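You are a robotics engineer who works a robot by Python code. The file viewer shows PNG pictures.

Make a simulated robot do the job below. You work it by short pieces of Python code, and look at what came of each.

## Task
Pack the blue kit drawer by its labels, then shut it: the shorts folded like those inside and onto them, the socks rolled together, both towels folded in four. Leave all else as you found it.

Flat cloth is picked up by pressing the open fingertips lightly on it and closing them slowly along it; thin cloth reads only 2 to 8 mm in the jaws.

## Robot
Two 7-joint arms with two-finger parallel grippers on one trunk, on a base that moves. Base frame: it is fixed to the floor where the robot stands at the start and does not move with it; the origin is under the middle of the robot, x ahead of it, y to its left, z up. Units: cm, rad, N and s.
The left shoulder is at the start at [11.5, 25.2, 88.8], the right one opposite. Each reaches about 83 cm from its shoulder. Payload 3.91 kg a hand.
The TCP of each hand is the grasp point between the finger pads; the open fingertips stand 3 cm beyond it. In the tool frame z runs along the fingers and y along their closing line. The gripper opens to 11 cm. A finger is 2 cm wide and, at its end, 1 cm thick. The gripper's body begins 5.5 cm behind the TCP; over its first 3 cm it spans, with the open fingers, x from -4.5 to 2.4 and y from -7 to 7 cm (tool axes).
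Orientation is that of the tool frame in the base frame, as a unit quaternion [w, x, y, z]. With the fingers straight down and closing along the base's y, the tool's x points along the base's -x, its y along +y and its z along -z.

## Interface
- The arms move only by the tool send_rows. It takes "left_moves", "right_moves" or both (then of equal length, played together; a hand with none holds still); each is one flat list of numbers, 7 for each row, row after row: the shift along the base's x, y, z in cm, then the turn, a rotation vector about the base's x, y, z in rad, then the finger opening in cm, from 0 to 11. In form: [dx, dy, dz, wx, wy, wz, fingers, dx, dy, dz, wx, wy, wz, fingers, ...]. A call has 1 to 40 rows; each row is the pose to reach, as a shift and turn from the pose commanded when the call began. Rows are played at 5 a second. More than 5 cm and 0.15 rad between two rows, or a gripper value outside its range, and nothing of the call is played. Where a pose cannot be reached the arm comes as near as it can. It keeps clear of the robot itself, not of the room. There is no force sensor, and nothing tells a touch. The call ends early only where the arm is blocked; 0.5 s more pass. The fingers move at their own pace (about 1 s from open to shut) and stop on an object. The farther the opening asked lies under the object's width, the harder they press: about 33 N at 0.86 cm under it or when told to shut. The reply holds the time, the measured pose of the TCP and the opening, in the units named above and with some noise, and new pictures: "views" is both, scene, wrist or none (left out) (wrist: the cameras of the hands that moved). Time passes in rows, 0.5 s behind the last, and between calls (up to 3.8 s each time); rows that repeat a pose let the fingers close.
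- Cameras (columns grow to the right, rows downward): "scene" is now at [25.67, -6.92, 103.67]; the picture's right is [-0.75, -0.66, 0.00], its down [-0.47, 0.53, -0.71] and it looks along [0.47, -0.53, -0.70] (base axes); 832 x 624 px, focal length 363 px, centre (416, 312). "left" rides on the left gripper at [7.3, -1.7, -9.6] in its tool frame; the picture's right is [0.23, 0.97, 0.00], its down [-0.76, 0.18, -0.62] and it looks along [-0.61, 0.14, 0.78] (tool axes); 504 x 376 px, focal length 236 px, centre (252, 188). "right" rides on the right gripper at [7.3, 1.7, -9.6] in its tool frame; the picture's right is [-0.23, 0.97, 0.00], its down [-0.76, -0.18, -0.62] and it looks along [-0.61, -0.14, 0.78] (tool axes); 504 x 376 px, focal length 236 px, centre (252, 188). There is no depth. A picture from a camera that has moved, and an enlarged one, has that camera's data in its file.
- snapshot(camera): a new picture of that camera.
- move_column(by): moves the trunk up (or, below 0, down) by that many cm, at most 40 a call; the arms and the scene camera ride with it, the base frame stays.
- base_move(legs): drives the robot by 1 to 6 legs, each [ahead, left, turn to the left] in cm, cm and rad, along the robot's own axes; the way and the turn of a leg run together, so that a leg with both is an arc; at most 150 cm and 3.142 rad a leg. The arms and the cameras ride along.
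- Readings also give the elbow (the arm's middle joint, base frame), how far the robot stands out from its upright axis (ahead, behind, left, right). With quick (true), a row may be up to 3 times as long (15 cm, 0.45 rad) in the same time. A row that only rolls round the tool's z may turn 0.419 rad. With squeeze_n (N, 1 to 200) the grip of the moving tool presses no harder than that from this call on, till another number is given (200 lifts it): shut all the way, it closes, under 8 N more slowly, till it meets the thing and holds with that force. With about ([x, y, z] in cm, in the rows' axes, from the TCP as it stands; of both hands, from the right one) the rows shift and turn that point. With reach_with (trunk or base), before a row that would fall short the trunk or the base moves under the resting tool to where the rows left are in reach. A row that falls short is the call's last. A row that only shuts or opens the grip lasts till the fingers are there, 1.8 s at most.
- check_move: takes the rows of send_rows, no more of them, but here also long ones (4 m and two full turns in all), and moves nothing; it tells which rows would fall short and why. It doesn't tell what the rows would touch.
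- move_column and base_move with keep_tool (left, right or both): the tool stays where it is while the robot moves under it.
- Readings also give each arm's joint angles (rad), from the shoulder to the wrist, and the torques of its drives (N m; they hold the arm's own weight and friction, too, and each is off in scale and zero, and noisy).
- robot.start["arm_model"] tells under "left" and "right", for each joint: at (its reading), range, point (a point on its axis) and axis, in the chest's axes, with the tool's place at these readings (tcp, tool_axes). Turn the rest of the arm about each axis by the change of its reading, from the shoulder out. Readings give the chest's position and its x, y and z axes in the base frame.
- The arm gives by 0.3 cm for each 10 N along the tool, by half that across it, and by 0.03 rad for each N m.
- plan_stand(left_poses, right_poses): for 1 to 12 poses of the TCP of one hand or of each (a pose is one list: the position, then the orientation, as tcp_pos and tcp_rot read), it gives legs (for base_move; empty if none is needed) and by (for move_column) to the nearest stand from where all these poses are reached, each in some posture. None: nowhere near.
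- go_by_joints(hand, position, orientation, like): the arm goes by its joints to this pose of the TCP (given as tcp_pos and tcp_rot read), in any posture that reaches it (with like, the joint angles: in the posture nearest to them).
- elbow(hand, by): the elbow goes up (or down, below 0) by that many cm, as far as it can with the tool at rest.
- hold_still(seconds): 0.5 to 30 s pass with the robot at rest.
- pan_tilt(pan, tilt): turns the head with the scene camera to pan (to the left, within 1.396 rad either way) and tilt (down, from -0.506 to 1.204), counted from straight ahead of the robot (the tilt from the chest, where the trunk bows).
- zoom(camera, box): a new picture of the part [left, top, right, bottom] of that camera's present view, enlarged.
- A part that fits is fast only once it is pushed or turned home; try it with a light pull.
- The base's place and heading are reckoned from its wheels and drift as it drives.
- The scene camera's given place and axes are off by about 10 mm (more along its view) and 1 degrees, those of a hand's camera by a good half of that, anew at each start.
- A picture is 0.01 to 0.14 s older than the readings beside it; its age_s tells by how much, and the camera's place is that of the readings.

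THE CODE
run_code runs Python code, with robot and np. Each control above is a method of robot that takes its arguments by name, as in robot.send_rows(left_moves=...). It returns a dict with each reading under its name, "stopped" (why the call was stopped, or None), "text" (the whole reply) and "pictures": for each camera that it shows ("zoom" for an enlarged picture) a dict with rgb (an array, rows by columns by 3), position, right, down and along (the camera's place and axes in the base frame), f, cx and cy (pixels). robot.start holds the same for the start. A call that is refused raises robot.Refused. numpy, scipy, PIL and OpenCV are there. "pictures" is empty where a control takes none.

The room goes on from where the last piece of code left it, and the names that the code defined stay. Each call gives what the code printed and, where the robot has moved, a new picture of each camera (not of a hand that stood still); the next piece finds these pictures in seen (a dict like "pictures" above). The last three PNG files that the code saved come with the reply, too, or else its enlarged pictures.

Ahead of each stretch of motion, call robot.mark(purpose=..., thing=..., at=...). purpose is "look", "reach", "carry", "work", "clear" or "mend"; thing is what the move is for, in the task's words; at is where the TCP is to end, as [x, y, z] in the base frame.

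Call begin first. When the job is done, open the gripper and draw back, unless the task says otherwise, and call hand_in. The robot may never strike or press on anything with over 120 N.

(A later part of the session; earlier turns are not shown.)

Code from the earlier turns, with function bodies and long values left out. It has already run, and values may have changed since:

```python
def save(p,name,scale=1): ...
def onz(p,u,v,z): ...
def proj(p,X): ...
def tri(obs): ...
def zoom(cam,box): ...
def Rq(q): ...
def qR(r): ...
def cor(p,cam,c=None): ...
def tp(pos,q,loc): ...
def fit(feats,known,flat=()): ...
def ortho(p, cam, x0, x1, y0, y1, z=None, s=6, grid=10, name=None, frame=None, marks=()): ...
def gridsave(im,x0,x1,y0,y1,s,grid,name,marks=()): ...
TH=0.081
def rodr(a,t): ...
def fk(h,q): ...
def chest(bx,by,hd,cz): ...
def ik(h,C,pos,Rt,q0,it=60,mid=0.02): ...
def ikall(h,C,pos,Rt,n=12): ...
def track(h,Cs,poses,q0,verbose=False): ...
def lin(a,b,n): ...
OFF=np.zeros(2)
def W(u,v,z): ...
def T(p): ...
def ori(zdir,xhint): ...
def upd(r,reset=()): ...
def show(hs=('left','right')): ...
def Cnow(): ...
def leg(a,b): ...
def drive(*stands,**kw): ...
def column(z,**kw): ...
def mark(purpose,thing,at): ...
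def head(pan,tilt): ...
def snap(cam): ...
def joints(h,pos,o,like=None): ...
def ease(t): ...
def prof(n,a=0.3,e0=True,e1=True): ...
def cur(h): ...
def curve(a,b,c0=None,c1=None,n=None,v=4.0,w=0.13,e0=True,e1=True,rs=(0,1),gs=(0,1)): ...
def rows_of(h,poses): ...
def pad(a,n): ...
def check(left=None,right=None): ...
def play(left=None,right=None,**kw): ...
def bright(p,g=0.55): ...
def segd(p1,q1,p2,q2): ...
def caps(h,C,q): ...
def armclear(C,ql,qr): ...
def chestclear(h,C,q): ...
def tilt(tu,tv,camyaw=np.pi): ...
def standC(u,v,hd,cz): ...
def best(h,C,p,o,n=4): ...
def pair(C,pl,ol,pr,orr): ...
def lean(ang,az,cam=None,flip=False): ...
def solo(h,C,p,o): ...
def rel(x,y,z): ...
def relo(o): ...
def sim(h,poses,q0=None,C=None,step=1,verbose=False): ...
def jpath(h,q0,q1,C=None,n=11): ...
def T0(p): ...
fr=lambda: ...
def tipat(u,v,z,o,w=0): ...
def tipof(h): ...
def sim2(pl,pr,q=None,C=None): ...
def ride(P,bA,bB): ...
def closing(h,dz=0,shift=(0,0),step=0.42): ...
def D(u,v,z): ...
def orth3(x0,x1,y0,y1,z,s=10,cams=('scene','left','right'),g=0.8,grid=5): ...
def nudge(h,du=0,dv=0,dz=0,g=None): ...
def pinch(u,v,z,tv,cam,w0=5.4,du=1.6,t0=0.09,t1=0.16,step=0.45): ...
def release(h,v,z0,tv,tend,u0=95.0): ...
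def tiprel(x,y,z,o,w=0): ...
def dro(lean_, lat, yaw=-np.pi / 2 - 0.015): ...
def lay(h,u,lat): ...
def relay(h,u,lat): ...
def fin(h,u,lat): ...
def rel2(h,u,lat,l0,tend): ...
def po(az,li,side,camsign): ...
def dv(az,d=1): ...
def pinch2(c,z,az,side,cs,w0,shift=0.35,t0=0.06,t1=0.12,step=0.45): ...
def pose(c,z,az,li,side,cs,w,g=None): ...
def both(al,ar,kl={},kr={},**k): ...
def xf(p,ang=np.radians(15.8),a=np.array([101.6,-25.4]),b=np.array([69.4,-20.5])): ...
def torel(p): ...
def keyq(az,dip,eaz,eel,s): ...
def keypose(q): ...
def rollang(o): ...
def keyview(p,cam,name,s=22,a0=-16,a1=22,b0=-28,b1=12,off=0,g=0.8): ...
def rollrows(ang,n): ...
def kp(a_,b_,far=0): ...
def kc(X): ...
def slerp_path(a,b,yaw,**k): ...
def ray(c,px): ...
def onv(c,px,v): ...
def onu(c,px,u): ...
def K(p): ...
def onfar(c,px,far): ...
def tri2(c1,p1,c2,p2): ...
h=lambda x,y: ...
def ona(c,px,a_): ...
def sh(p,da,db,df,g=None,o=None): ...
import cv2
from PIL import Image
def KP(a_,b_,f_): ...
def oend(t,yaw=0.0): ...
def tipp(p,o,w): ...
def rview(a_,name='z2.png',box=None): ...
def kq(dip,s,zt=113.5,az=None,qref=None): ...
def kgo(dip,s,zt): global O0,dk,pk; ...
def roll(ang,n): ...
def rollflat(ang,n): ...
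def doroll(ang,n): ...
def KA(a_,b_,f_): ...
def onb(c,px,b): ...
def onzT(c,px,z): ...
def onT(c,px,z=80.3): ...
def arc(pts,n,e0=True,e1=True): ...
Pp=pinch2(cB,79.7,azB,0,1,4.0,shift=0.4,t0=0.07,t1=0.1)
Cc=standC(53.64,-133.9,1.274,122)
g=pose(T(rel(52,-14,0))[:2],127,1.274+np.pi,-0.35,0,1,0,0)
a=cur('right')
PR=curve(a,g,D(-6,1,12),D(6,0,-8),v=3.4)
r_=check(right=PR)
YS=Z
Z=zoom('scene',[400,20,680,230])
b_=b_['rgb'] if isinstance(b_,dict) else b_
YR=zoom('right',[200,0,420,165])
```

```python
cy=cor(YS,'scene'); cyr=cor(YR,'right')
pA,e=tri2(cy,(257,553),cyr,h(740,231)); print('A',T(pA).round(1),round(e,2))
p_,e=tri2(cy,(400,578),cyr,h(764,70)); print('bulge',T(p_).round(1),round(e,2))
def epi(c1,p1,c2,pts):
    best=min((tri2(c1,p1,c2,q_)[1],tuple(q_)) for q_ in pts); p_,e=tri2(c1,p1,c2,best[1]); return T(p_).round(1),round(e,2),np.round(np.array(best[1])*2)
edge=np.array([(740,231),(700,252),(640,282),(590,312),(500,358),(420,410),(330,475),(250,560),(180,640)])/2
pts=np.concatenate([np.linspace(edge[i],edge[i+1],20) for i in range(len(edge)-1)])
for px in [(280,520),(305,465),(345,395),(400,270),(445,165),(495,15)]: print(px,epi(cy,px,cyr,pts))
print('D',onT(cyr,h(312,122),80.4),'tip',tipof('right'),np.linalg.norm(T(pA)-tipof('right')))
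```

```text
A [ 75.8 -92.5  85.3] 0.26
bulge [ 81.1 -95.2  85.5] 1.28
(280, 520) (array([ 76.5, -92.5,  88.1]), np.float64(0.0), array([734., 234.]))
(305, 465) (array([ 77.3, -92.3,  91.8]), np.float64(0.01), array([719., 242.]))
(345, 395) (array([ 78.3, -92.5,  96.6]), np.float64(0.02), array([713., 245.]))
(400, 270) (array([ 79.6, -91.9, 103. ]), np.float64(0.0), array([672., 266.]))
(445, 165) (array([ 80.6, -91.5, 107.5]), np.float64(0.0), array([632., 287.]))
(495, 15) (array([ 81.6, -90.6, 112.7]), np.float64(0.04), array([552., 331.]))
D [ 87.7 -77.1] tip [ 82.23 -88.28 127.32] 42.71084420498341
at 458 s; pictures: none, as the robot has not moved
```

```python
C=Cnow()
def oside(az,t,up=-1):
    z=np.array(D(*(dv(az)*np.cos(t)),-np.sin(t))); return ori(z,[0,0,up])
azA=-0.35; oA=oside(azA,0.3); print(oA.as_matrix().T.round(2))
dA=oA.apply([0,0,1])
A3=pA+np.array([0,0,3.5])
pre=tipp(A3+np.array([0,0,2.2])-5*dA,oA,5.5)
PL=curve(cur('left'),pre,D(8,-2,0),-8*dA,v=3.6)
a=cur('right'); PR=curve(a,(a[0]+np.array([0,0,3.5]),a[1],0),n=6)
sim2(PL+curve(pre,(pre[0]+7.8*dA,oA,5.5)),PR); r_=check(left=PL,right=PR); print(len(PL),r_)
if 'every row' in r_:
    mark('reach','yellow towel',pre[0]+7.8*dA)
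    play(left=PL,right=PR); show()
    YS=zoom('scene',[380,220,600,385]); b_=bright(YS,0.8); b_=b_['rgb'] if isinstance(b_,dict) else b_; Image.fromarray(b_).save('z1.png')
    Hl=snap('left'); save(Hl,'z2.png',2)
```

```text
[[-0.29  0.06 -0.96]
 [ 0.19  0.98 -0.  ]
 [ 0.94 -0.18 -0.3 ]]
left err 0.00 margin 0.30 chest 17.1 end [ 0.95  0.28 -0.99  1.49  1.69 -0.75 -1.09]
right err 0.00 margin 0.30 chest 20.3 end [ 2.54  0.48 -1.61  1.46  1.83 -1.7  -0.58]
  arms clear 33.7 rows 15
13 every row is in reach
left T [ 68.46 -90.48  93.56] cmd-meas [-0.01  0.02 -0.19] rot 0.004 w 5.47 q [ 0.92  0.46 -0.89  1.65  1.75 -0.83 -1.07] tq [13.5   0.47  6.79  3.66  0.82 -0.03 -0.23] elb [  24.12 -100.89   97.1 ]
right T [ 81.96 -89.21 133.68] cmd-meas [-0.01 -0.04 -0.19] rot 0.008 w 0.27 q [ 2.45  0.47 -1.47  1.45  1.75 -1.79 -0.56] tq [21.01 -0.17  7.46 -1.23 -0.19  0.14 -0.15] elb [  98.3  -116.54  138.41]
base [  53.64 -133.9 ] 1.274 chest z 121.95 t 461.2 out [54.0, 28.0, 46.0, 44.0]
at 462 s; pictures: scene, right, left, z1.png, z2.png
```

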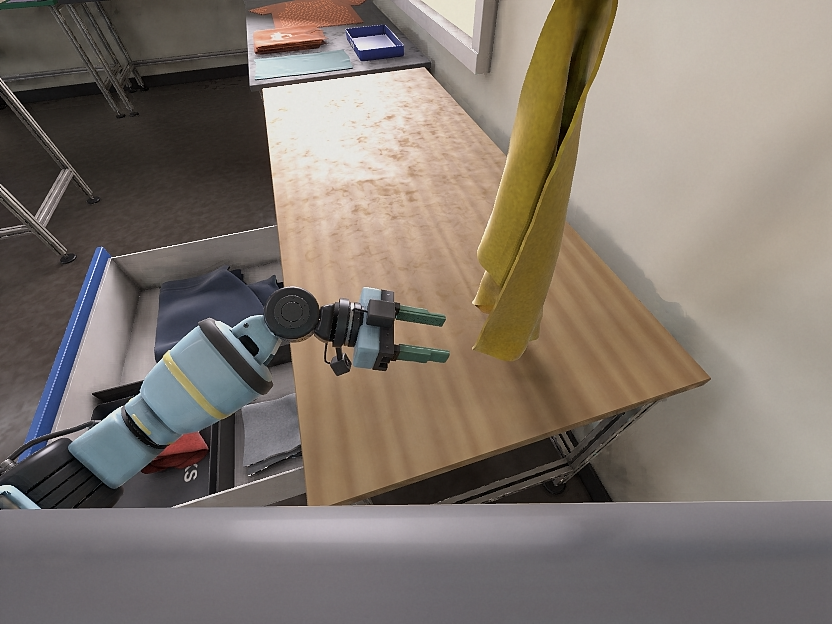

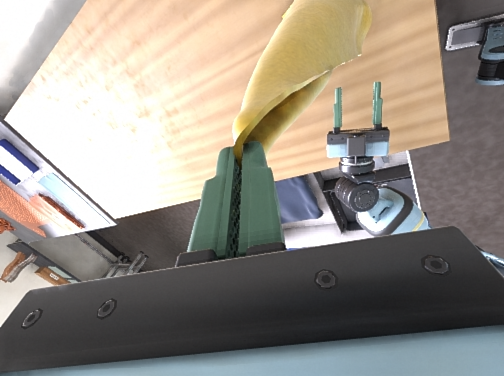

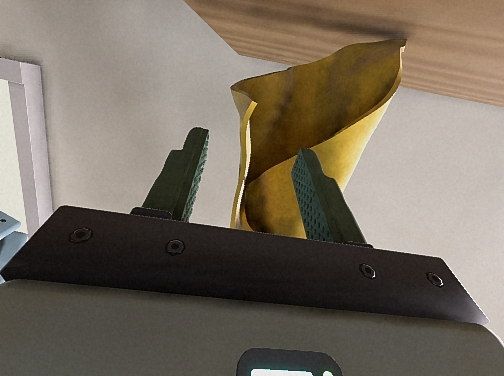

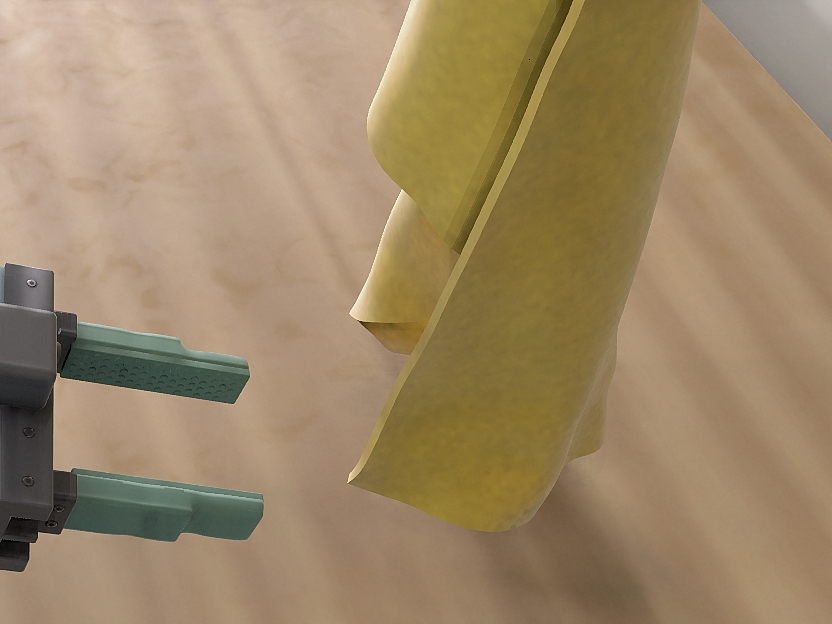

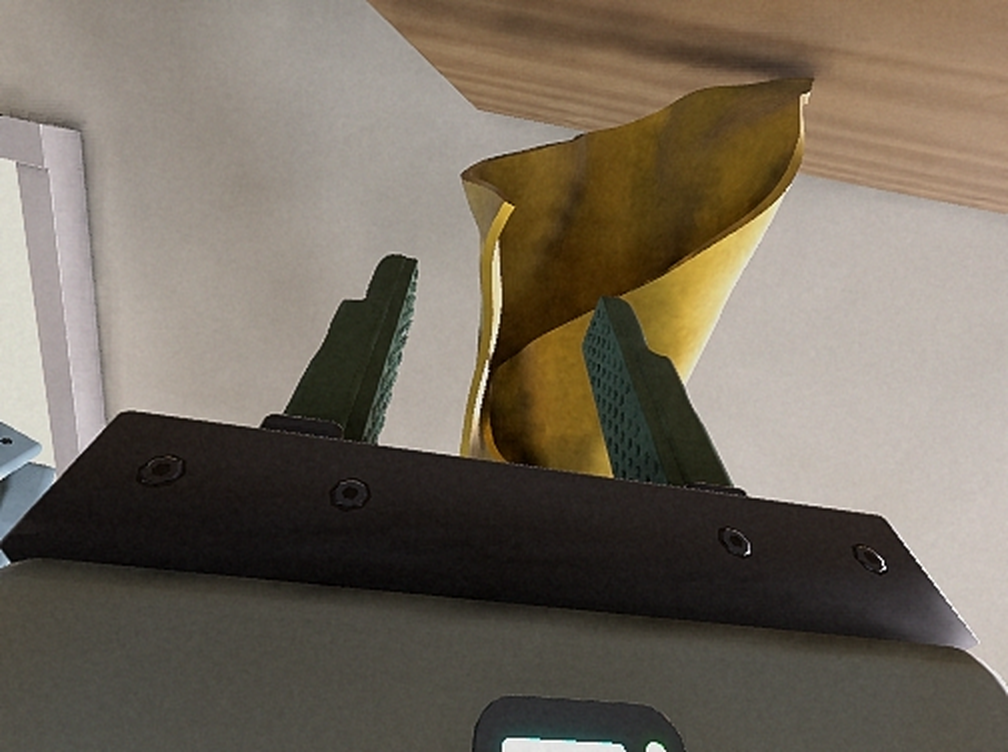

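```python
cy=cor(YS,'scene'); clh=cor(Hl,'left')
pA,e=tri2(cy,(349,481),clh,h(512,205)); print('A',T(pA).round(1),round(e,2))
pb,e=tri2(cy,(505,531),clh,h(462,178)); print('bulge',T(pb).round(1),round(e,2))
aL=cur('left'); tip=aL[0]+3*dA; M=oA.as_matrix()
print('A in tool axes from tips',(M.T@(pA-tip)).round(1),(M.T@(pb-tip)).round(1))
tgt=pA+np.array([0,0,1.7])+3.1*np.array(D(*dv(azA),0))
print((M.T@(tgt-tip)).round(1))
```

```text
A [ 74.9 -92.3  89.6] 0.26
bulge [ 80.3 -95.9  88.9] 0.56
A in tool axes from tips [ 1.6 -0.1  4.6] [ 0.5 -2.1 10.6]
[-0.9 -0.4  7. ]
at 462 s; pictures: none, as the robot has not moved
```

```python
g=tipp(tgt,oA,5.5)
PL=curve(aL,g,v=2.2)+[(g[0],oA,w_) for w_ in (3.5,1.5,0,0)]
r_=check(left=PL); print(r_)
mark('reach','yellow towel',g[0])
play(left=PL); show()
YS=zoom('scene',[420,280,560,385]); save(YS,'z1.png',1)
# plan the stretch
aL=cur('left'); aR=cur('right')
gL=pose((54,-92),119,-np.pi/2,-0.2,0.0,-1,0,0); gR=pose((93.3,-92),119,np.pi/2+0.3,0.2,0.25,1,0,0)
n=26
PL=curve(aL,gL,D(-8,1,9),D(-1,0,-10),n=n)
PR=slerp_path(aR,gR,(np.pi/2+0.3)-(1.274+np.pi),n=n)
tp=lambda p_:p_[0]+3*p_[1].apply([0,0,1])
print([round(float(np.linalg.norm(tp(x)-tp(y))),1) for x,y in zip(PL,PR)])
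print(max((PR[i][1].inv()*PR[i+1][1]).magnitude() for i in range(n-1)))
sim2(PL,PR); print(check(left=PL,right=PR))
```

```text
every row is in reach
left T [ 75.06 -92.69  92.4 ] cmd-meas [ 0.02  0.04 -0.2 ] rot 0.005 w 0.31 q [ 0.96  0.31 -0.98  1.55  1.66 -0.75 -1.02] tq [13.64 -1.88  6.71  4.27  0.79  0.2  -0.17] elb [  29.45 -100.52   96.59]
right T [ 81.96 -89.2  133.67] cmd-meas [-0.01 -0.05 -0.18] rot 0.008 w 0.27 q [ 2.45  0.47 -1.47  1.45  1.75 -1.79 -0.56] tq [21.57 -0.59  7.44 -1.31 -0.2   0.11 -0.14] elb [  98.3  -116.53  138.3 ]
base [  53.64 -133.9 ] 1.274 chest z 121.94 t 464.5 out [54.0, 28.0, 41.0, 44.0]
[39.5, 38.9, 38.1, 37.3, 36.5, 35.6, 34.7, 34.0, 33.3, 32.9, 32.6, 32.5, 32.6, 32.9, 33.3, 33.8, 34.5, 35.2, 36.0, 36.8, 37.5, 38.0, 38.5, 38.9, 39.1, 39.3]
0.1318749860735603
left err 0.00 margin 0.36 chest 13.7 end [ 2.46  0.56 -1.62  1.97  1.93 -1.65  0.13]
right err 0.00 margin 0.12 chest 19.9 end [ 2.26  0.85 -1.58  1.47  2.04 -1.65  1.68]
  arms clear 25.1 rows 26
every row is in reach
at 465 s; pictures: scene, left, z1.png
```

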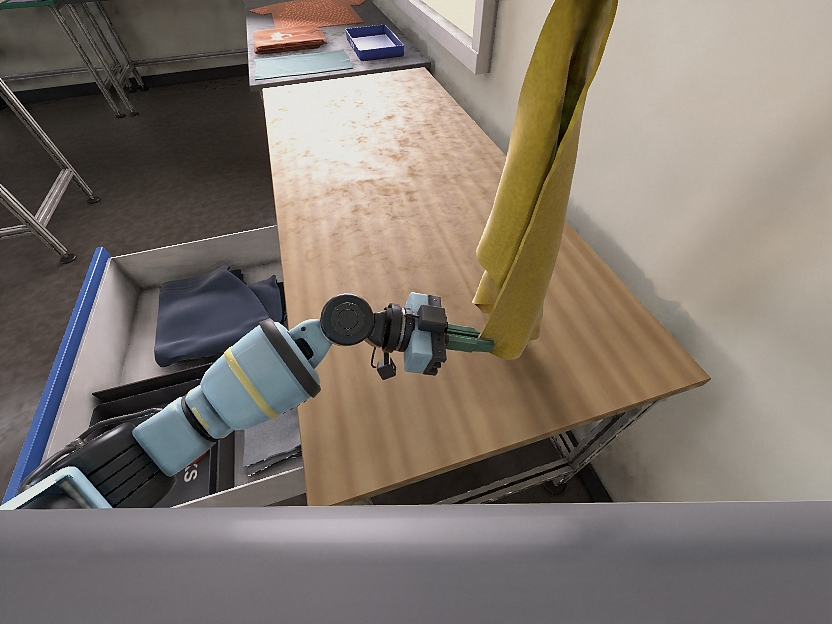

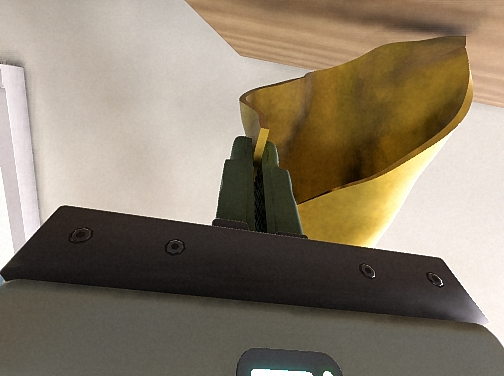

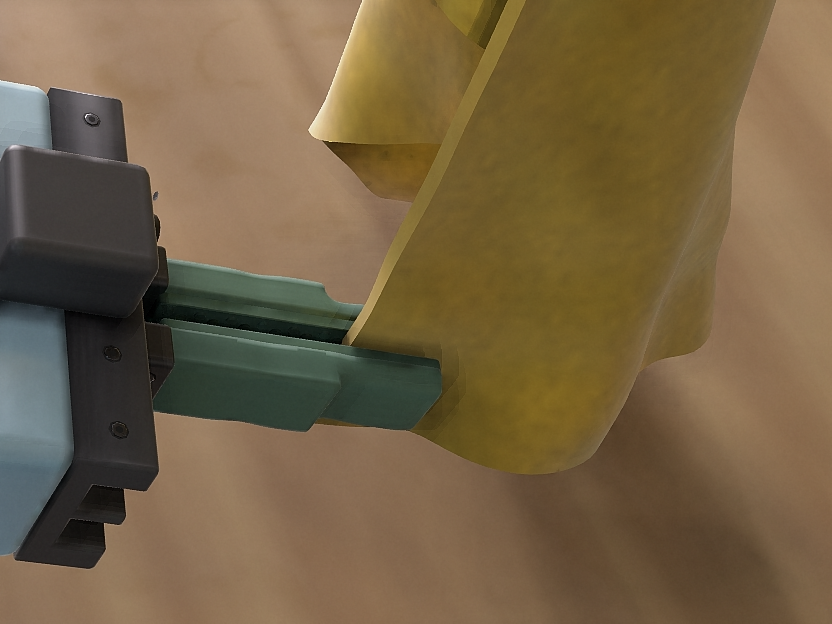

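```python
mark('work','yellow towel',gL[0])
play(left=PL,right=PR); show()
def vview(p,cam,v,name,u0=40,u1=110,z0=76,z1_=128,s=12):
    c=cor(p,cam); uu,zz=np.meshgrid(np.arange(u0,u1,1/s),np.arange(z1_,z0,-1/s))
    X=np.stack([OFF[0]+uu*np.cos(TH)-v*np.sin(TH),OFF[1]+uu*np.sin(TH)+v*np.cos(TH),zz],-1)-np.array(c['position'])
    zc=X@np.array(c['along']); mx=(c['cx']+c['f']*(X@np.array(c['right']))/zc).astype(np.float32); my=(c['cy']+c['f']*(X@np.array(c['down']))/zc).astype(np.float32)
    im=cv2.remap(np.ascontiguousarray(p['rgb']),mx,my,cv2.INTER_CUBIC); im=(255*(im/255.)**0.8).astype(np.uint8).copy()
    for u_ in range(u0,u1,5):
        x=int((u_-u0)*s); cv2.line(im,(x,0),(x,im.shape[0]),(200,200,200),1); cv2.putText(im,str(u_),(x+2,12),0,0.4,(0,255,0),1)
    for z_ in range(int(np.ceil(z0/5)*5),z1_,5):
        y=int((z1_-z_)*s); cv2.line(im,(0,y),(im.shape[1],y),(200,200,200),1); cv2.putText(im,str(z_),(2,y-2),0,0.4,(0,255,0),1)
    Image.fromarray(im).save(name)
S22=snap('scene'); vview(S22,'scene',-92,'o1.png')
```

```text
left T [ 54.   -92.6  122.23] cmd-meas [-0.    0.01 -0.19] rot 0.004 w 0.31 q [ 2.28  0.55 -1.4   1.97  1.84 -1.81  0.18] tq [13.42  0.1   8.12 -4.14 -0.1  -0.38 -0.04] elb [ 24.3  -92.37 133.4 ]
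right T [ 94.14 -92.3  122.42] cmd-meas [ 0.04 -0.04 -0.23] rot 0.008 w 0.26 q [ 2.54  0.8  -2.01  1.47  2.25 -1.48  1.57] tq [20.19 -6.22  8.25 -1.89  0.24  0.09 -0.03] elb [ 105.88 -124.46  135.7 ]
base [  53.64 -133.9 ] 1.274 chest z 121.86 t 470.3 out [57.0, 28.0, 47.0, 55.0]
at 471 s; pictures: scene, right, left, o1.png
```

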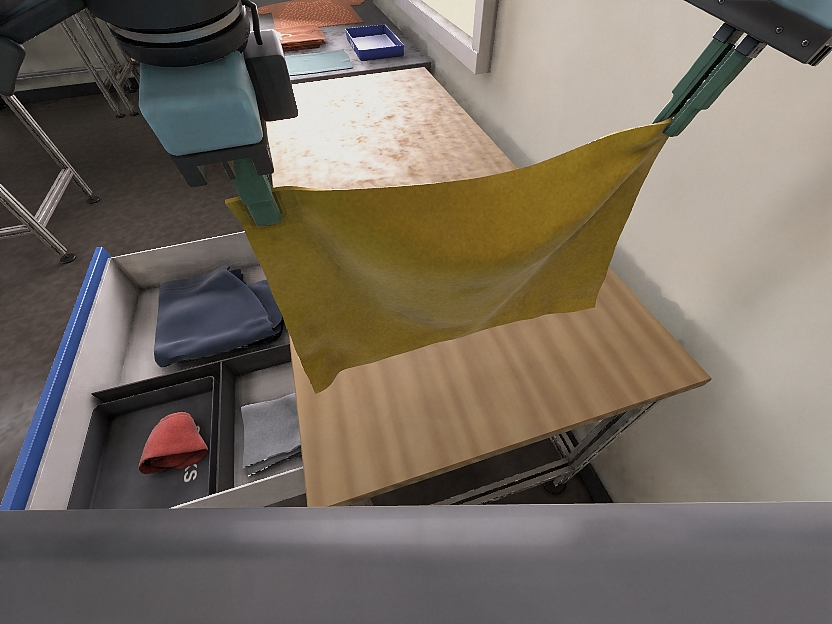

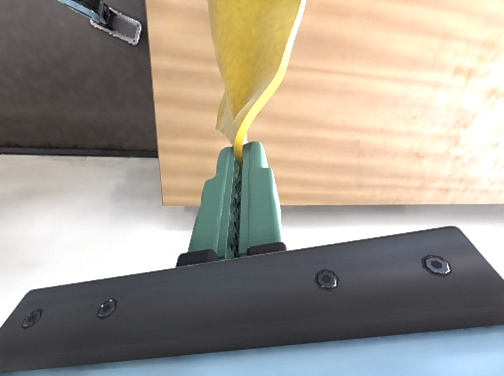

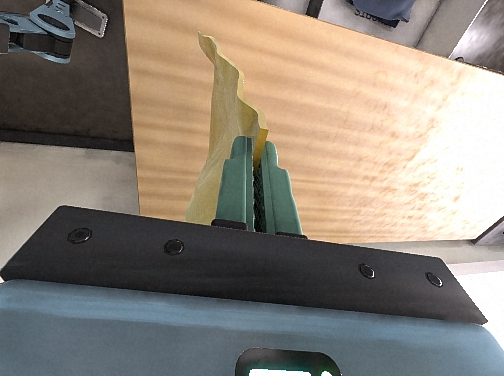

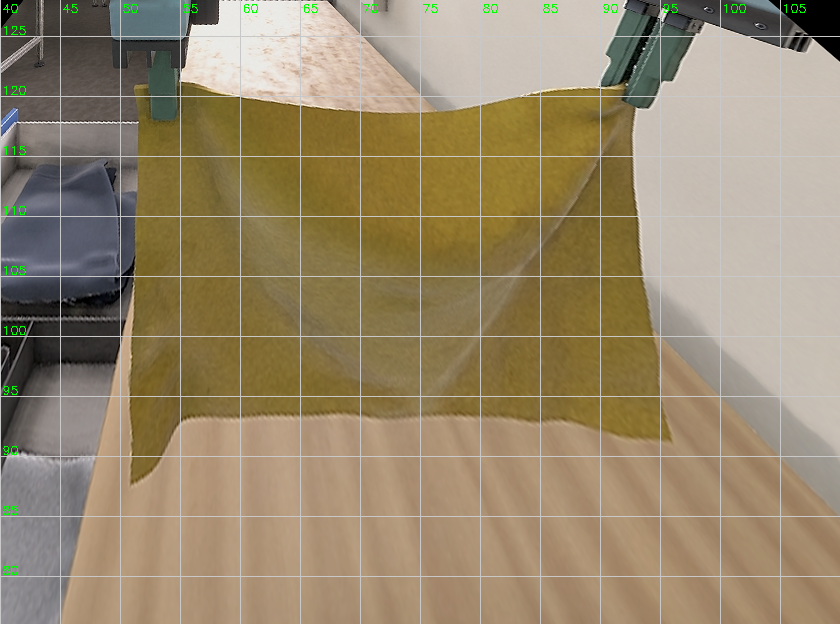

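```python
c22=cor(S22,'scene'); Hl=snap('left'); clh=cor(Hl,'left')
p_,e=tri2(c22,(319,392),clh,(198,33)); print('bottom left',T(p_).round(1),round(e,2))
p_,e=tri2(c22,(225,201),clh,(267,130)); print('top left',T(p_).round(1),round(e,2),tipof('left'),tipof('right'))
def LY(v,z,li,du=0,yaw=0.3,side=0.25): return pose((53.3+du,v),z+0.4,-np.pi/2,-li,0.0,-1,0,0),pose((94.3+du,v),z,np.pi/2+yaw,li,side,1,0,0)
for cz_ in (122,113):
    Cc=standC(53.64,-133.9,1.274,cz_); print('--',cz_)
    for v_,z_,li in ((-95,108,0.15),(-71,92.5,0.45),(-87.5,82,0.3)):
        l_,r_=LY(v_,z_,li)
        for h_,g_ in (('left',l_),('right',r_)):
            a=cur(h_); sim(h_,curve((a[0]+np.array([0,0,cz_-122.]),a[1],0),g_),C=Cc)
```

```text
bottom left [ 51.7 -94.2  92.3] 0.21
top left [ 51.4 -92.4 121.1] 0.24 [ 54.   -92.01 119.29] [ 93.28 -91.94 119.33]
-- 122
left err 0.00 margin 0.31 chest 10.8 end [ 2.29  0.6  -1.68  2.21  1.76 -1.52  0.31]
right err 0.00 margin 0.44 chest 26.1 end [ 2.08  1.   -1.58  1.7   1.92 -1.52  1.7 ]
left err 0.00 margin 0.34 chest 13.9 end [ 1.78  0.58 -1.65  1.63  1.01 -1.35 -0.13]
right err 0.00 margin 0.39 chest 20.7 end [ 1.68  0.27 -1.2   0.43  1.65 -1.23  1.01]
left err 0.00 margin 0.34 chest 12.7 end [ 1.56  0.59 -1.74  1.97  0.86 -1.42  0.23]
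right err 0.00 margin 0.44 chest 26.1 end [ 1.42  0.79 -1.37  1.35  1.57 -1.08  1.43]
-- 113
left err 0.00 margin 0.31 chest 8.0 end [ 2.52  0.59 -1.49  2.14  1.98 -1.68  0.3 ]
right err 0.00 margin 0.33 chest 24.2 end [ 2.39  0.98 -1.57  1.68  2.05 -1.67  1.75]
left err 0.00 margin 0.30 chest 11.6 end [ 2.11  0.63 -1.68  1.75  1.19 -1.45 -0.11]
right err 0.00 margin 0.42 chest 22.0 end [ 1.91  0.46 -1.29  0.82  1.7  -1.31  1.28]
left err 0.00 margin 0.30 chest 10.7 end [ 1.96  0.62 -1.8   2.16  1.1  -1.48  0.34]
right err 0.00 margin 0.42 chest 25.7 end [ 1.71  0.92 -1.41  1.58  1.63 -1.18  1.58]
at 472 s; pictures: none, as the robot has not moved
```

```python
mark('work','yellow towel',W(74,-71,95))
column(113)
C=Cnow(); aL=cur('left'); aR=cur('right')
A=[(-92,110.3,0.2,0),(-91.3,107.6,0.2,0.45),(-88.3,104.8,0.23,0.8),(-83,101.6,0.28,1),(-77.5,98.2,0.34,1),(-72.5,95,0.4,1),(-69,92.6,0.45,1)]
PL=[];PR=[]
for t,(v_,z_,li,k) in arc(A,17):
    k=min(k,1)
    PL.append(pose((54-0.7*k,v_),z_+0.0,-np.pi/2,-li,0.0,-1,0,0)); PR.append(pose((93.3+1.0*k,v_),z_-0.3*k-0.15,np.pi/2+0.3-0.22*k,li,0.25,1,0,0))
print(T(aL[0]).round(1),T(PL[0][0]).round(1),T(aR[0]).round(1),T(PR[0][0]).round(1))
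sim2(PL,PR); r_=check(left=PL,right=PR); print(r_)
if 'every row' in r_:
    play(left=PL,right=PR); show()
    orth3(44,104,-104,-62,80.4,s=13,cams=('scene',),g=0.9,grid=2)
```

```text
[ 53.9 -92.7 113.5] [ 53.9 -92.5 112.6] [ 94.1 -92.4 113.6] [ 94.3 -92.3 112.6]
left err 0.00 margin 0.26 chest 10.3 end [ 2.15  0.62 -1.64  1.7   1.19 -1.45 -0.17]
right err 0.00 margin 0.26 chest 21.7 end [ 1.95  0.46 -1.26  0.89  1.57 -1.24  1.56]
  arms clear 27.7 rows 17
every row is in reach
left T [ 53.26 -70.25  95.37] cmd-meas [ 0.04 -0.05  0.15] rot 0.004 w 0.31 q [ 2.15  0.61 -1.66  1.69  1.19 -1.45 -0.16] tq [17.34  0.44  9.45 -1.96 -0.48 -0.19 -0.21] elb [ 23.9  -87.61 113.73]
right T [ 95.07 -70.2   95.12] cmd-meas [ 0.05 -0.02  0.1 ] rot 0.005 w 0.26 q [ 1.91  0.45 -1.17  0.89  1.49 -1.28  1.55] tq [28.23  1.73  6.66  2.53  0.15  0.42  0.02] elb [ 100.   -108.67  107.69]
base [  53.64 -133.9 ] 1.274 chest z 112.59 t 477.9 out [77.0, 30.0, 49.0, 44.0]
at 479 s; pictures: scene, right, left, o1.png
```

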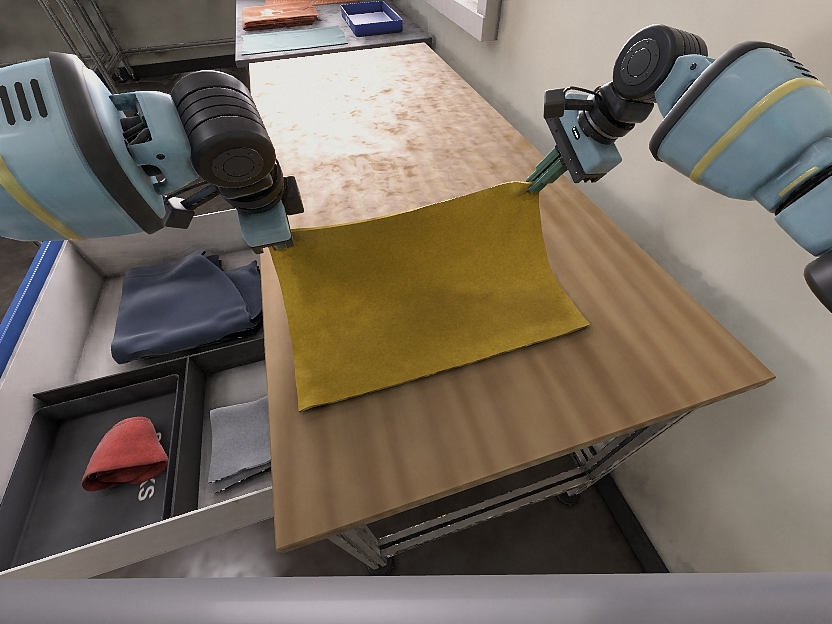

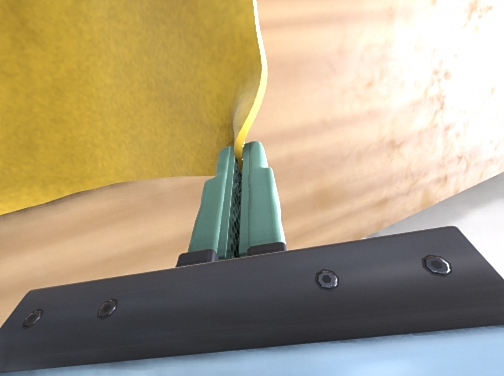

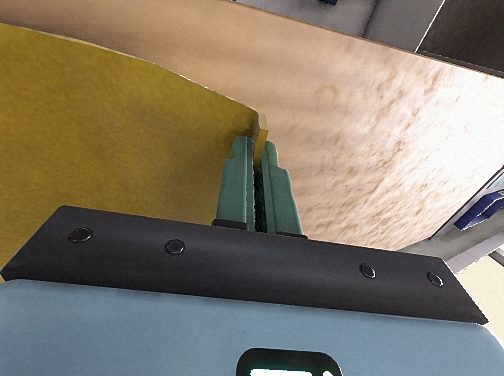

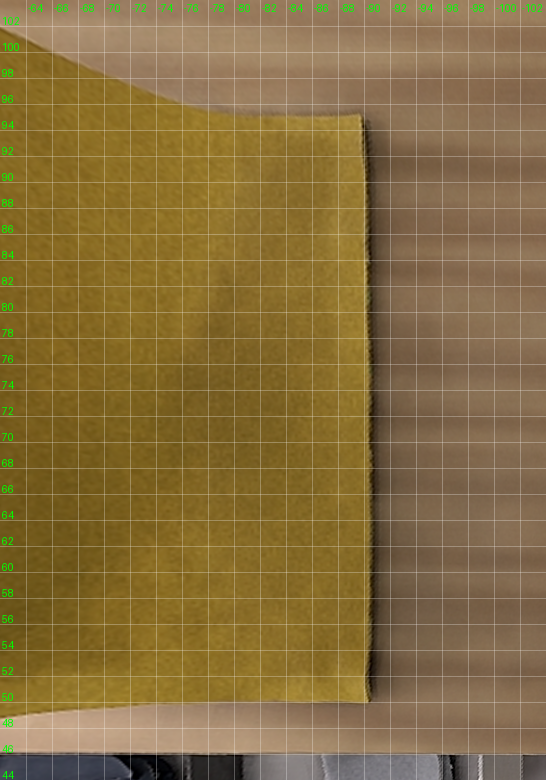

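```python
Z=zoom('scene',[280,290,610,430]); save(Z,'z1.png',1)
A=[(-69,12.3,0.45,0),(-73,11.8,0.43,0.15),(-77,10.9,0.4,0.33),(-80.5,9.4,0.37,0.5),(-83.8,7.0,0.34,0.7),(-86.4,4.1,0.31,0.88),(-87.7,1.5,0.3,1)]
PL=[];PR=[]
for t,(v_,hh,li,k) in arc(A,14):
    PL.append(pose((53.3-0.4*k,v_),80.35+hh,-np.pi/2,-li,0.0,-1,0,0)); PR.append(pose((94.3,v_-0.5*k),79.85+hh,np.pi/2+0.08+0.42*k,li,0.25-0.2*k,1,0,0))
sim2(PL,PR); r_=check(left=PL,right=PR); print(r_)
if 'every row' in r_:
    mark('work','yellow towel',PL[-1][0])
    play(left=PL,right=PR); show()
    orth3(44,104,-98,-68,80.8,s=13,cams=('scene','left','right'),g=0.9,grid=2)
```

```text
left err 0.00 margin 0.32 chest 13.9 end [ 2.    0.63 -1.79  2.19  1.09 -1.49  0.35]
right err 0.00 margin 0.70 chest 22.2 end [ 1.73  0.94 -1.37  1.72  1.42 -1.22  1.53]
  arms clear 28.7 rows 14
every row is in reach
left T [ 52.92 -88.52  84.73] cmd-meas [-0.02 -0.07  0.13] rot 0.006 w 0.31 q [ 1.95  0.64 -1.74  2.19  1.06 -1.53  0.33] tq [13.79  0.63  7.96 -0.17  0.01 -0.39 -0.28] elb [ 23.16 -87.98 107.81]
right T [ 94.82 -88.87  84.38] cmd-meas [ 0.04 -0.03  0.03] rot 0.007 w 0.26 q [ 1.66  0.92 -1.28  1.71  1.4  -1.27  1.51] tq [19.86  4.71  8.98  2.11  0.03  0.19 -0.08] elb [ 109.49 -122.06  103.49]
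base [  53.64 -133.9 ] 1.274 chest z 112.52 t 482.0 out [60.0, 30.0, 50.0, 57.0]
at 482 s; pictures: scene, right, left, o1.png, o2.png, o3.png
```

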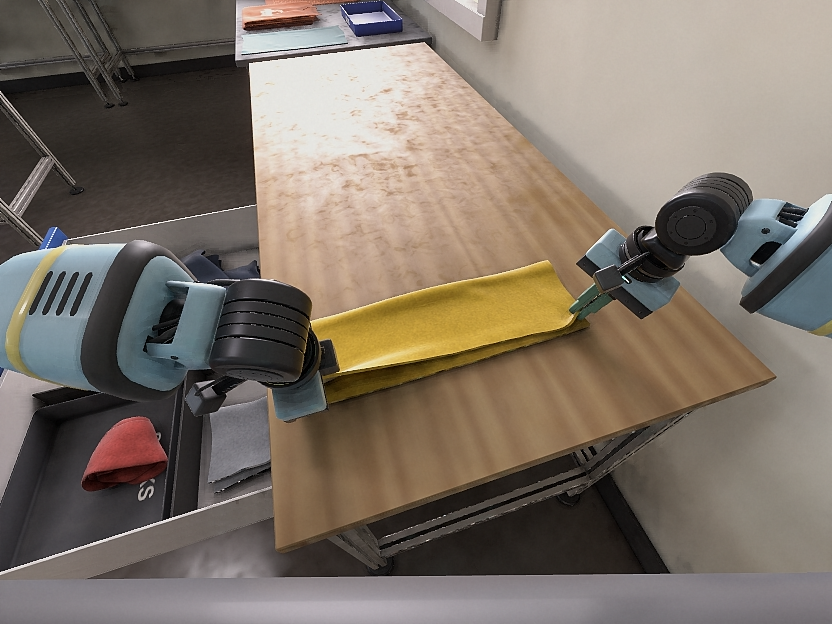

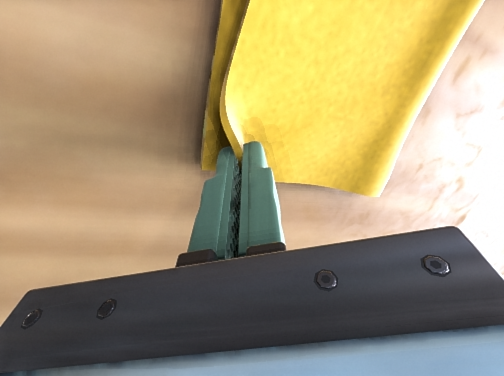

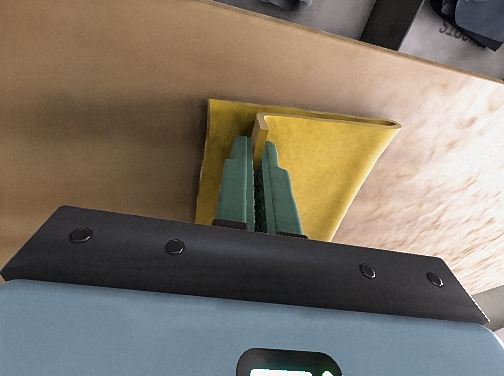

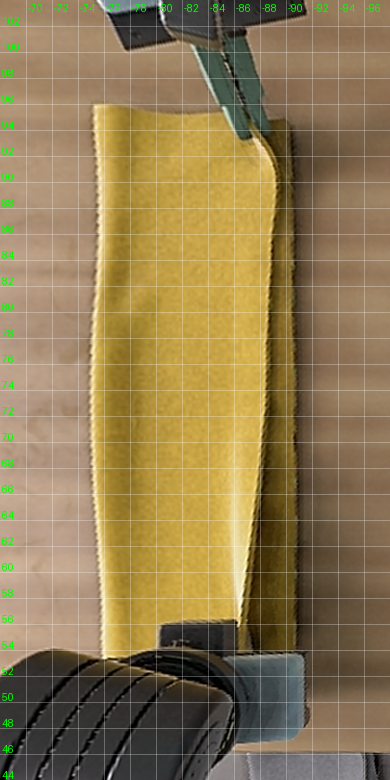

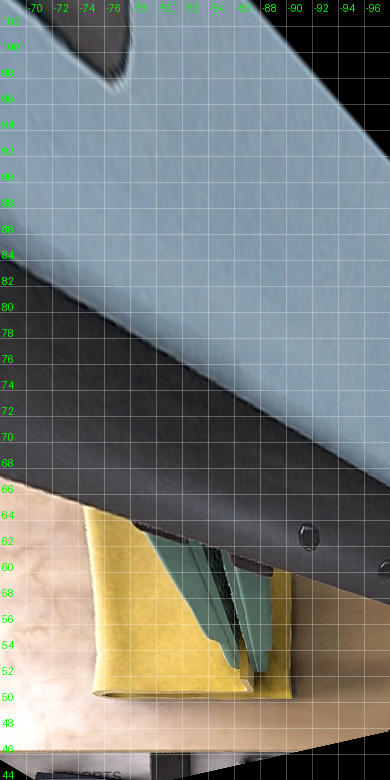

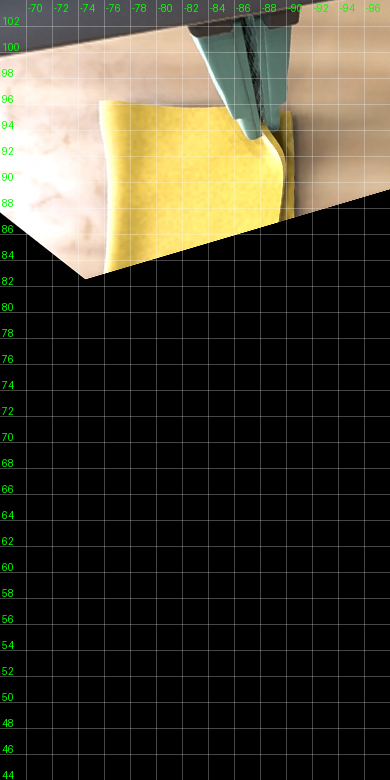

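```python
seq=[(0.25,0.0,0.28,1.3),(0.4,1.6,0.22,1.3),(1.0,2.2,0.14,1.3),(1.8,2.2,0.07,1.3),(2.6,2.2,0.02,1.35),(3.3,2.2,0.0,1.7),(3.6,2.4,0.0,3.4)]
PL=[];PR=[]; azR=np.pi/2+0.5; dR=-dv(azR)
for d,w_,li,hh in seq:
    wc=max(w_,0.3)
    PL.append(pose((52.9,-87.7+0.15-d-wc/2),80.35+hh,-np.pi/2,-li,0,-1,wc,w_))
    PR.append(pose(np.array([94.3,-88.2])+dR*(0.8*d+wc/2-0.15),79.85+hh,azR,li,0.05,1,wc,w_))
upL=pose((34,-84),93,-0.3,0.1,0,-1,5.8)
hvR=pose((94.3,-83),84,np.pi,0.1,0,1,4.4)
PL+=curve(PL[-1],upL,D(0,0,6),D(6,0,0),n=13,e0=False); PR+=curve(PR[-1],hvR,D(0,0,3),D(0,-1,3),n=11,e0=False)
sim2(PL,PR); r_=check(left=PL,right=PR); print(r_)
if 'every row' in r_:
    mark('reach','yellow towel',W(94.3,-83,83))
    play(left=PL,right=PR); show()
    orth3(44,104,-98,-68,80.8,s=13,cams=('scene','right'),g=0.9,grid=2)
```

```text
left err 0.00 margin 0.33 chest 13.8 end [ 2.13  1.28 -1.53  2.11  1.71 -1.58  0.84]
right err 0.00 margin 0.53 chest 24.3 end [ 1.98  0.64 -1.59  1.29  1.61 -1.45  0.35]
  arms clear 28.5 rows 20
every row is in reach
left T [ 33.77 -83.88  96.19] cmd-meas [-0.06 -0.04  0.13] rot 0.004 w 5.71 q [ 2.06  1.27 -1.45  2.1   1.7  -1.6   0.83] tq [10.19  0.7   8.5  -1.79  0.28 -0.43 -0.31] elb [  5.62 -98.99 111.89]
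right T [ 94.63 -82.92  87.15] cmd-meas [-0.03 -0.08  0.1 ] rot 0.008 w 4.4 q [ 1.84  0.62 -1.34  1.28  1.46 -1.58  0.34] tq [25.67  1.24  8.3   1.7   0.14 -0.02 -0.03] elb [ 104.01 -112.79  105.7 ]
base [  53.64 -133.9 ] 1.274 chest z 112.6 t 486.7 out [67.0, 30.0, 63.0, 49.0]
at 487 s; pictures: scene, right, left, o1.png, o2.png
```

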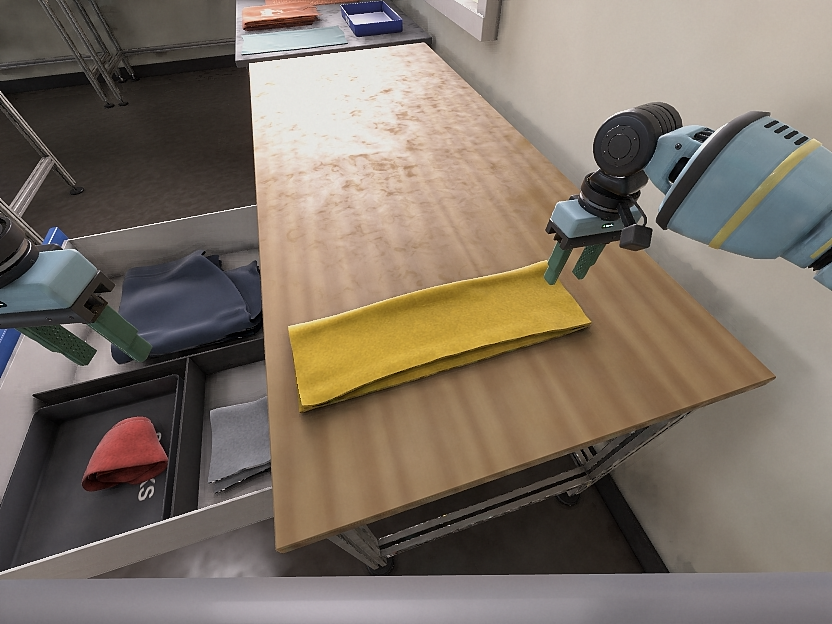

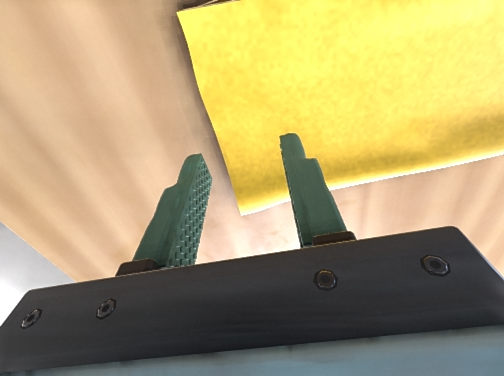

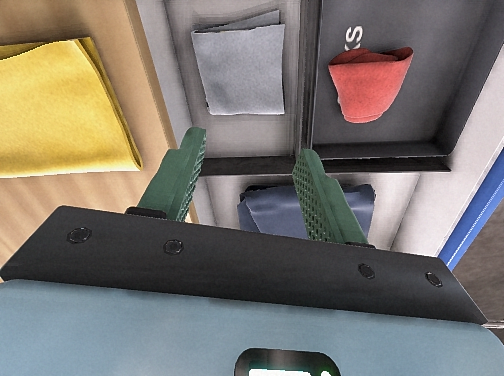

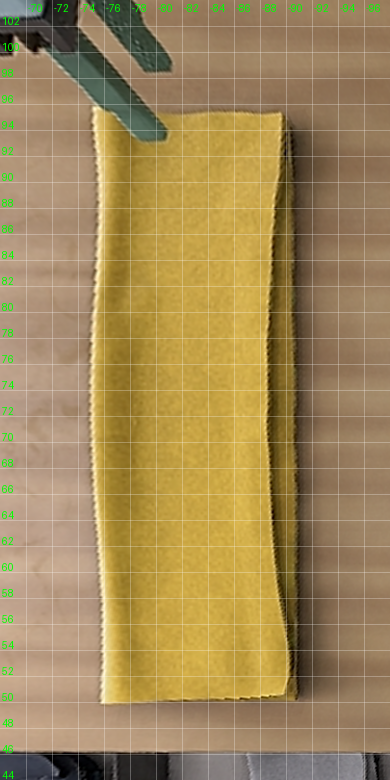

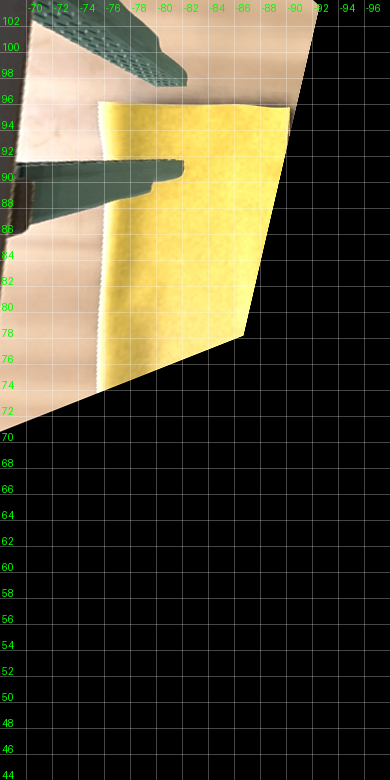

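```python
cR=(94.5,-83.6)
g=pose(cR,79.7,np.pi,0.11,0,1,4.2)
PR=curve(cur('right'),g,n=4)+[g]+pinch2(cR,79.6,np.pi,0,1,4.2,t0=0.11,t1=0.14)
r_=check(right=PR); print(r_)
mark('reach','yellow towel',g[0])
play(right=PR); show(('right',)); print(tipof('right'))
Z=zoom('right',[110,0,390,210]); save(Z,'z2.png',2)
orth3(44,104,-98,-68,80.8,s=13,cams=('scene','left'),g=0.9,grid=2)
```

```text
every row is in reach
right T [ 93.69 -83.44  83.21] cmd-meas [-0.22 -0.17 -0.51] rot 0.008 w 0.87 q [ 1.77  0.62 -1.36  1.29  1.46 -1.48  0.34] tq [16.57 -1.11  4.33  2.04  0.41  0.   -0.02] elb [ 104.07 -113.39  103.7 ]
base [  53.64 -133.9 ] 1.274 chest z 112.55 t 489.9 out [66.0, 30.0, 63.0, 49.0]
[ 93.26 -83.42  80.23]
at 490 s; pictures: scene, right, z2.png, o1.png, o2.png
```

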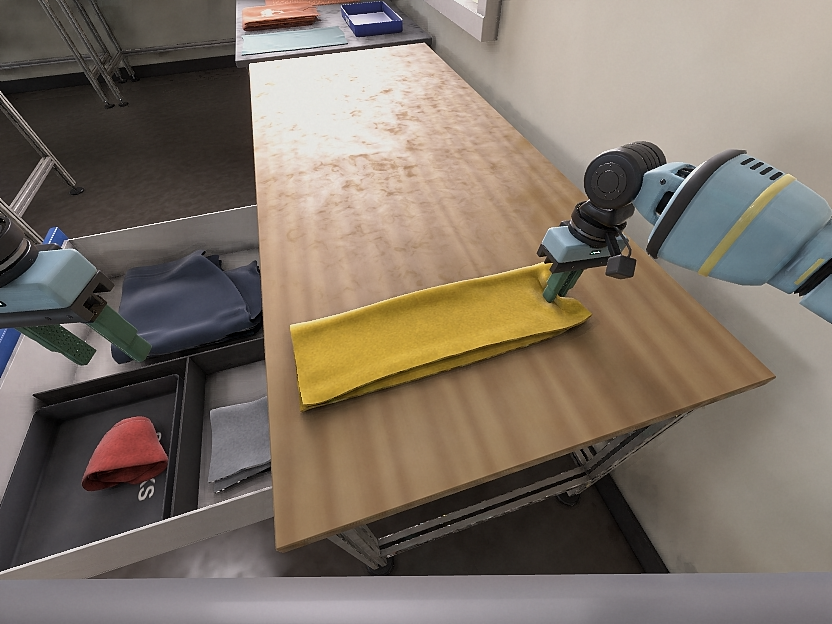

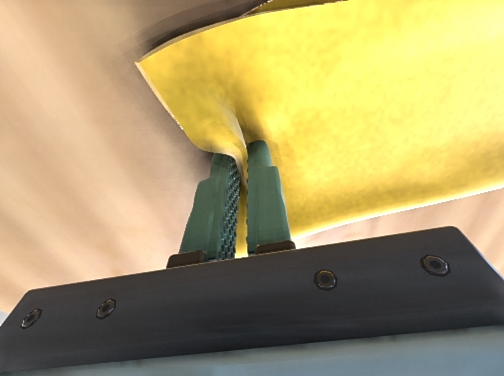

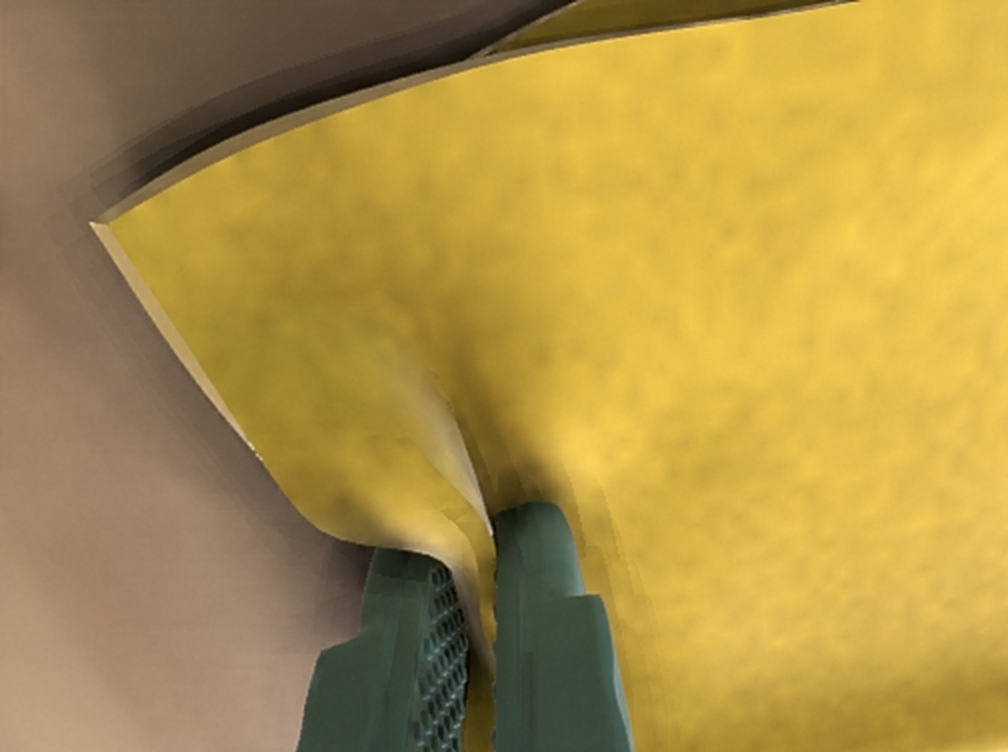

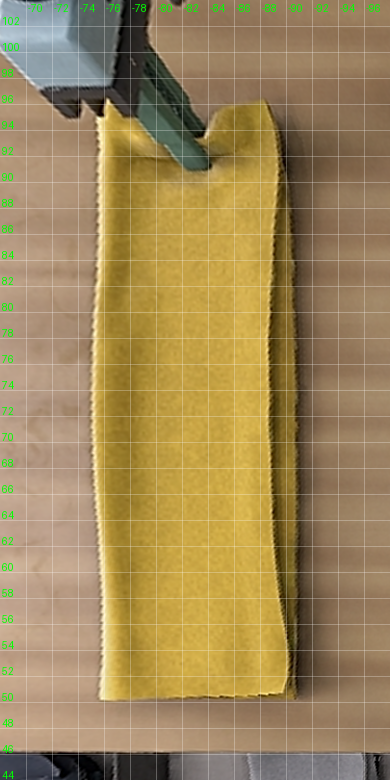

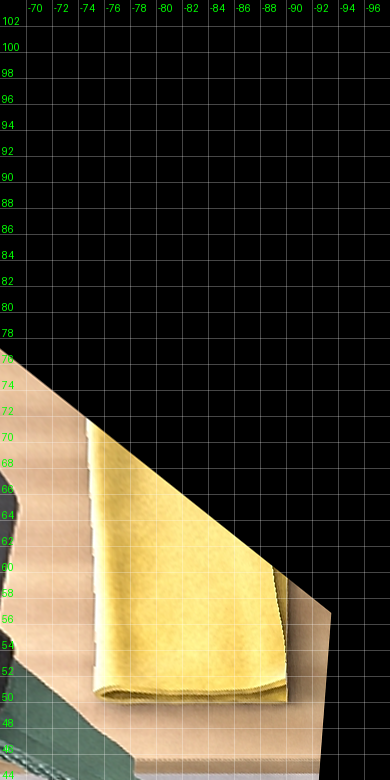

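```python
A=[(0,0,0.14),(1.2,3.3,0.14),(4.5,7.8,0.14),(9,12.4,0.13),(14.5,16.3,0.11),(20.5,17.7,0.08),(26.5,16.4,0.05),(32,13.0,0.02),(36.5,8.3,-0.02),(39,4.3,-0.05),(39.7,2.2,-0.06)]
PR=[pose((93.15-d,-83.55+0.5*t),79.85+hh,np.pi,li,0,1,0,0) for t,(d,hh,li) in arc(A,24)]
PB=[pose((48.5,-87),82,np.pi,0.05,0,1,3)]
sim2([cur('left')],PR); sim2([cur('left')],PR+PB); r_=check(right=PR); print(r_); print(check(right=PR+curve(PR[-1],PB[0])))
```

```text
left err 0.00 margin 0.41 chest 20.7 end [ 2.12  1.28 -1.52  2.11  1.71 -1.58  0.83]
right err 0.00 margin 0.10 chest 12.7 end [ 1.94 -0.3  -1.66  0.99  1.47 -1.52  1.01]
  arms clear 4.6 rows 24
left err 0.00 margin 0.41 chest 20.7 end [ 2.12  1.28 -1.52  2.11  1.71 -1.58  0.83]
right err 0.00 margin 0.10 chest 12.7 end [ 1.92 -0.3  -1.63  1.15  1.46 -1.45  1.16]
  arms clear 2.4 rows 25
right hand would fall short: row 24 (row 24: the arm would meet the robot's body; short by 0.9 cm and 0.0 rad; no clear posture reaches the last pose from here; it does with the base 10.0 cm ahead and 0.0 to the left; it does with the tool turned by [-0.017, 0.262, 0.0] rad about the base axes; with reach_with the robot looks for a place from which the rows are in reach)
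right hand would fall short: row 24, 26 (row 24: the arm would meet the robot's body; short by 0.9 cm and 0.0 rad; no clear posture reaches the last pose from here; it does with the base 10.0 cm ahead and 0.0 to the left; it does with the tool turned by [-0.192, 0.175, 0.0] rad about the base axes; with reach_with the robot looks for a place from which the rows are in reach)
at 490 s; pictures: scene
```

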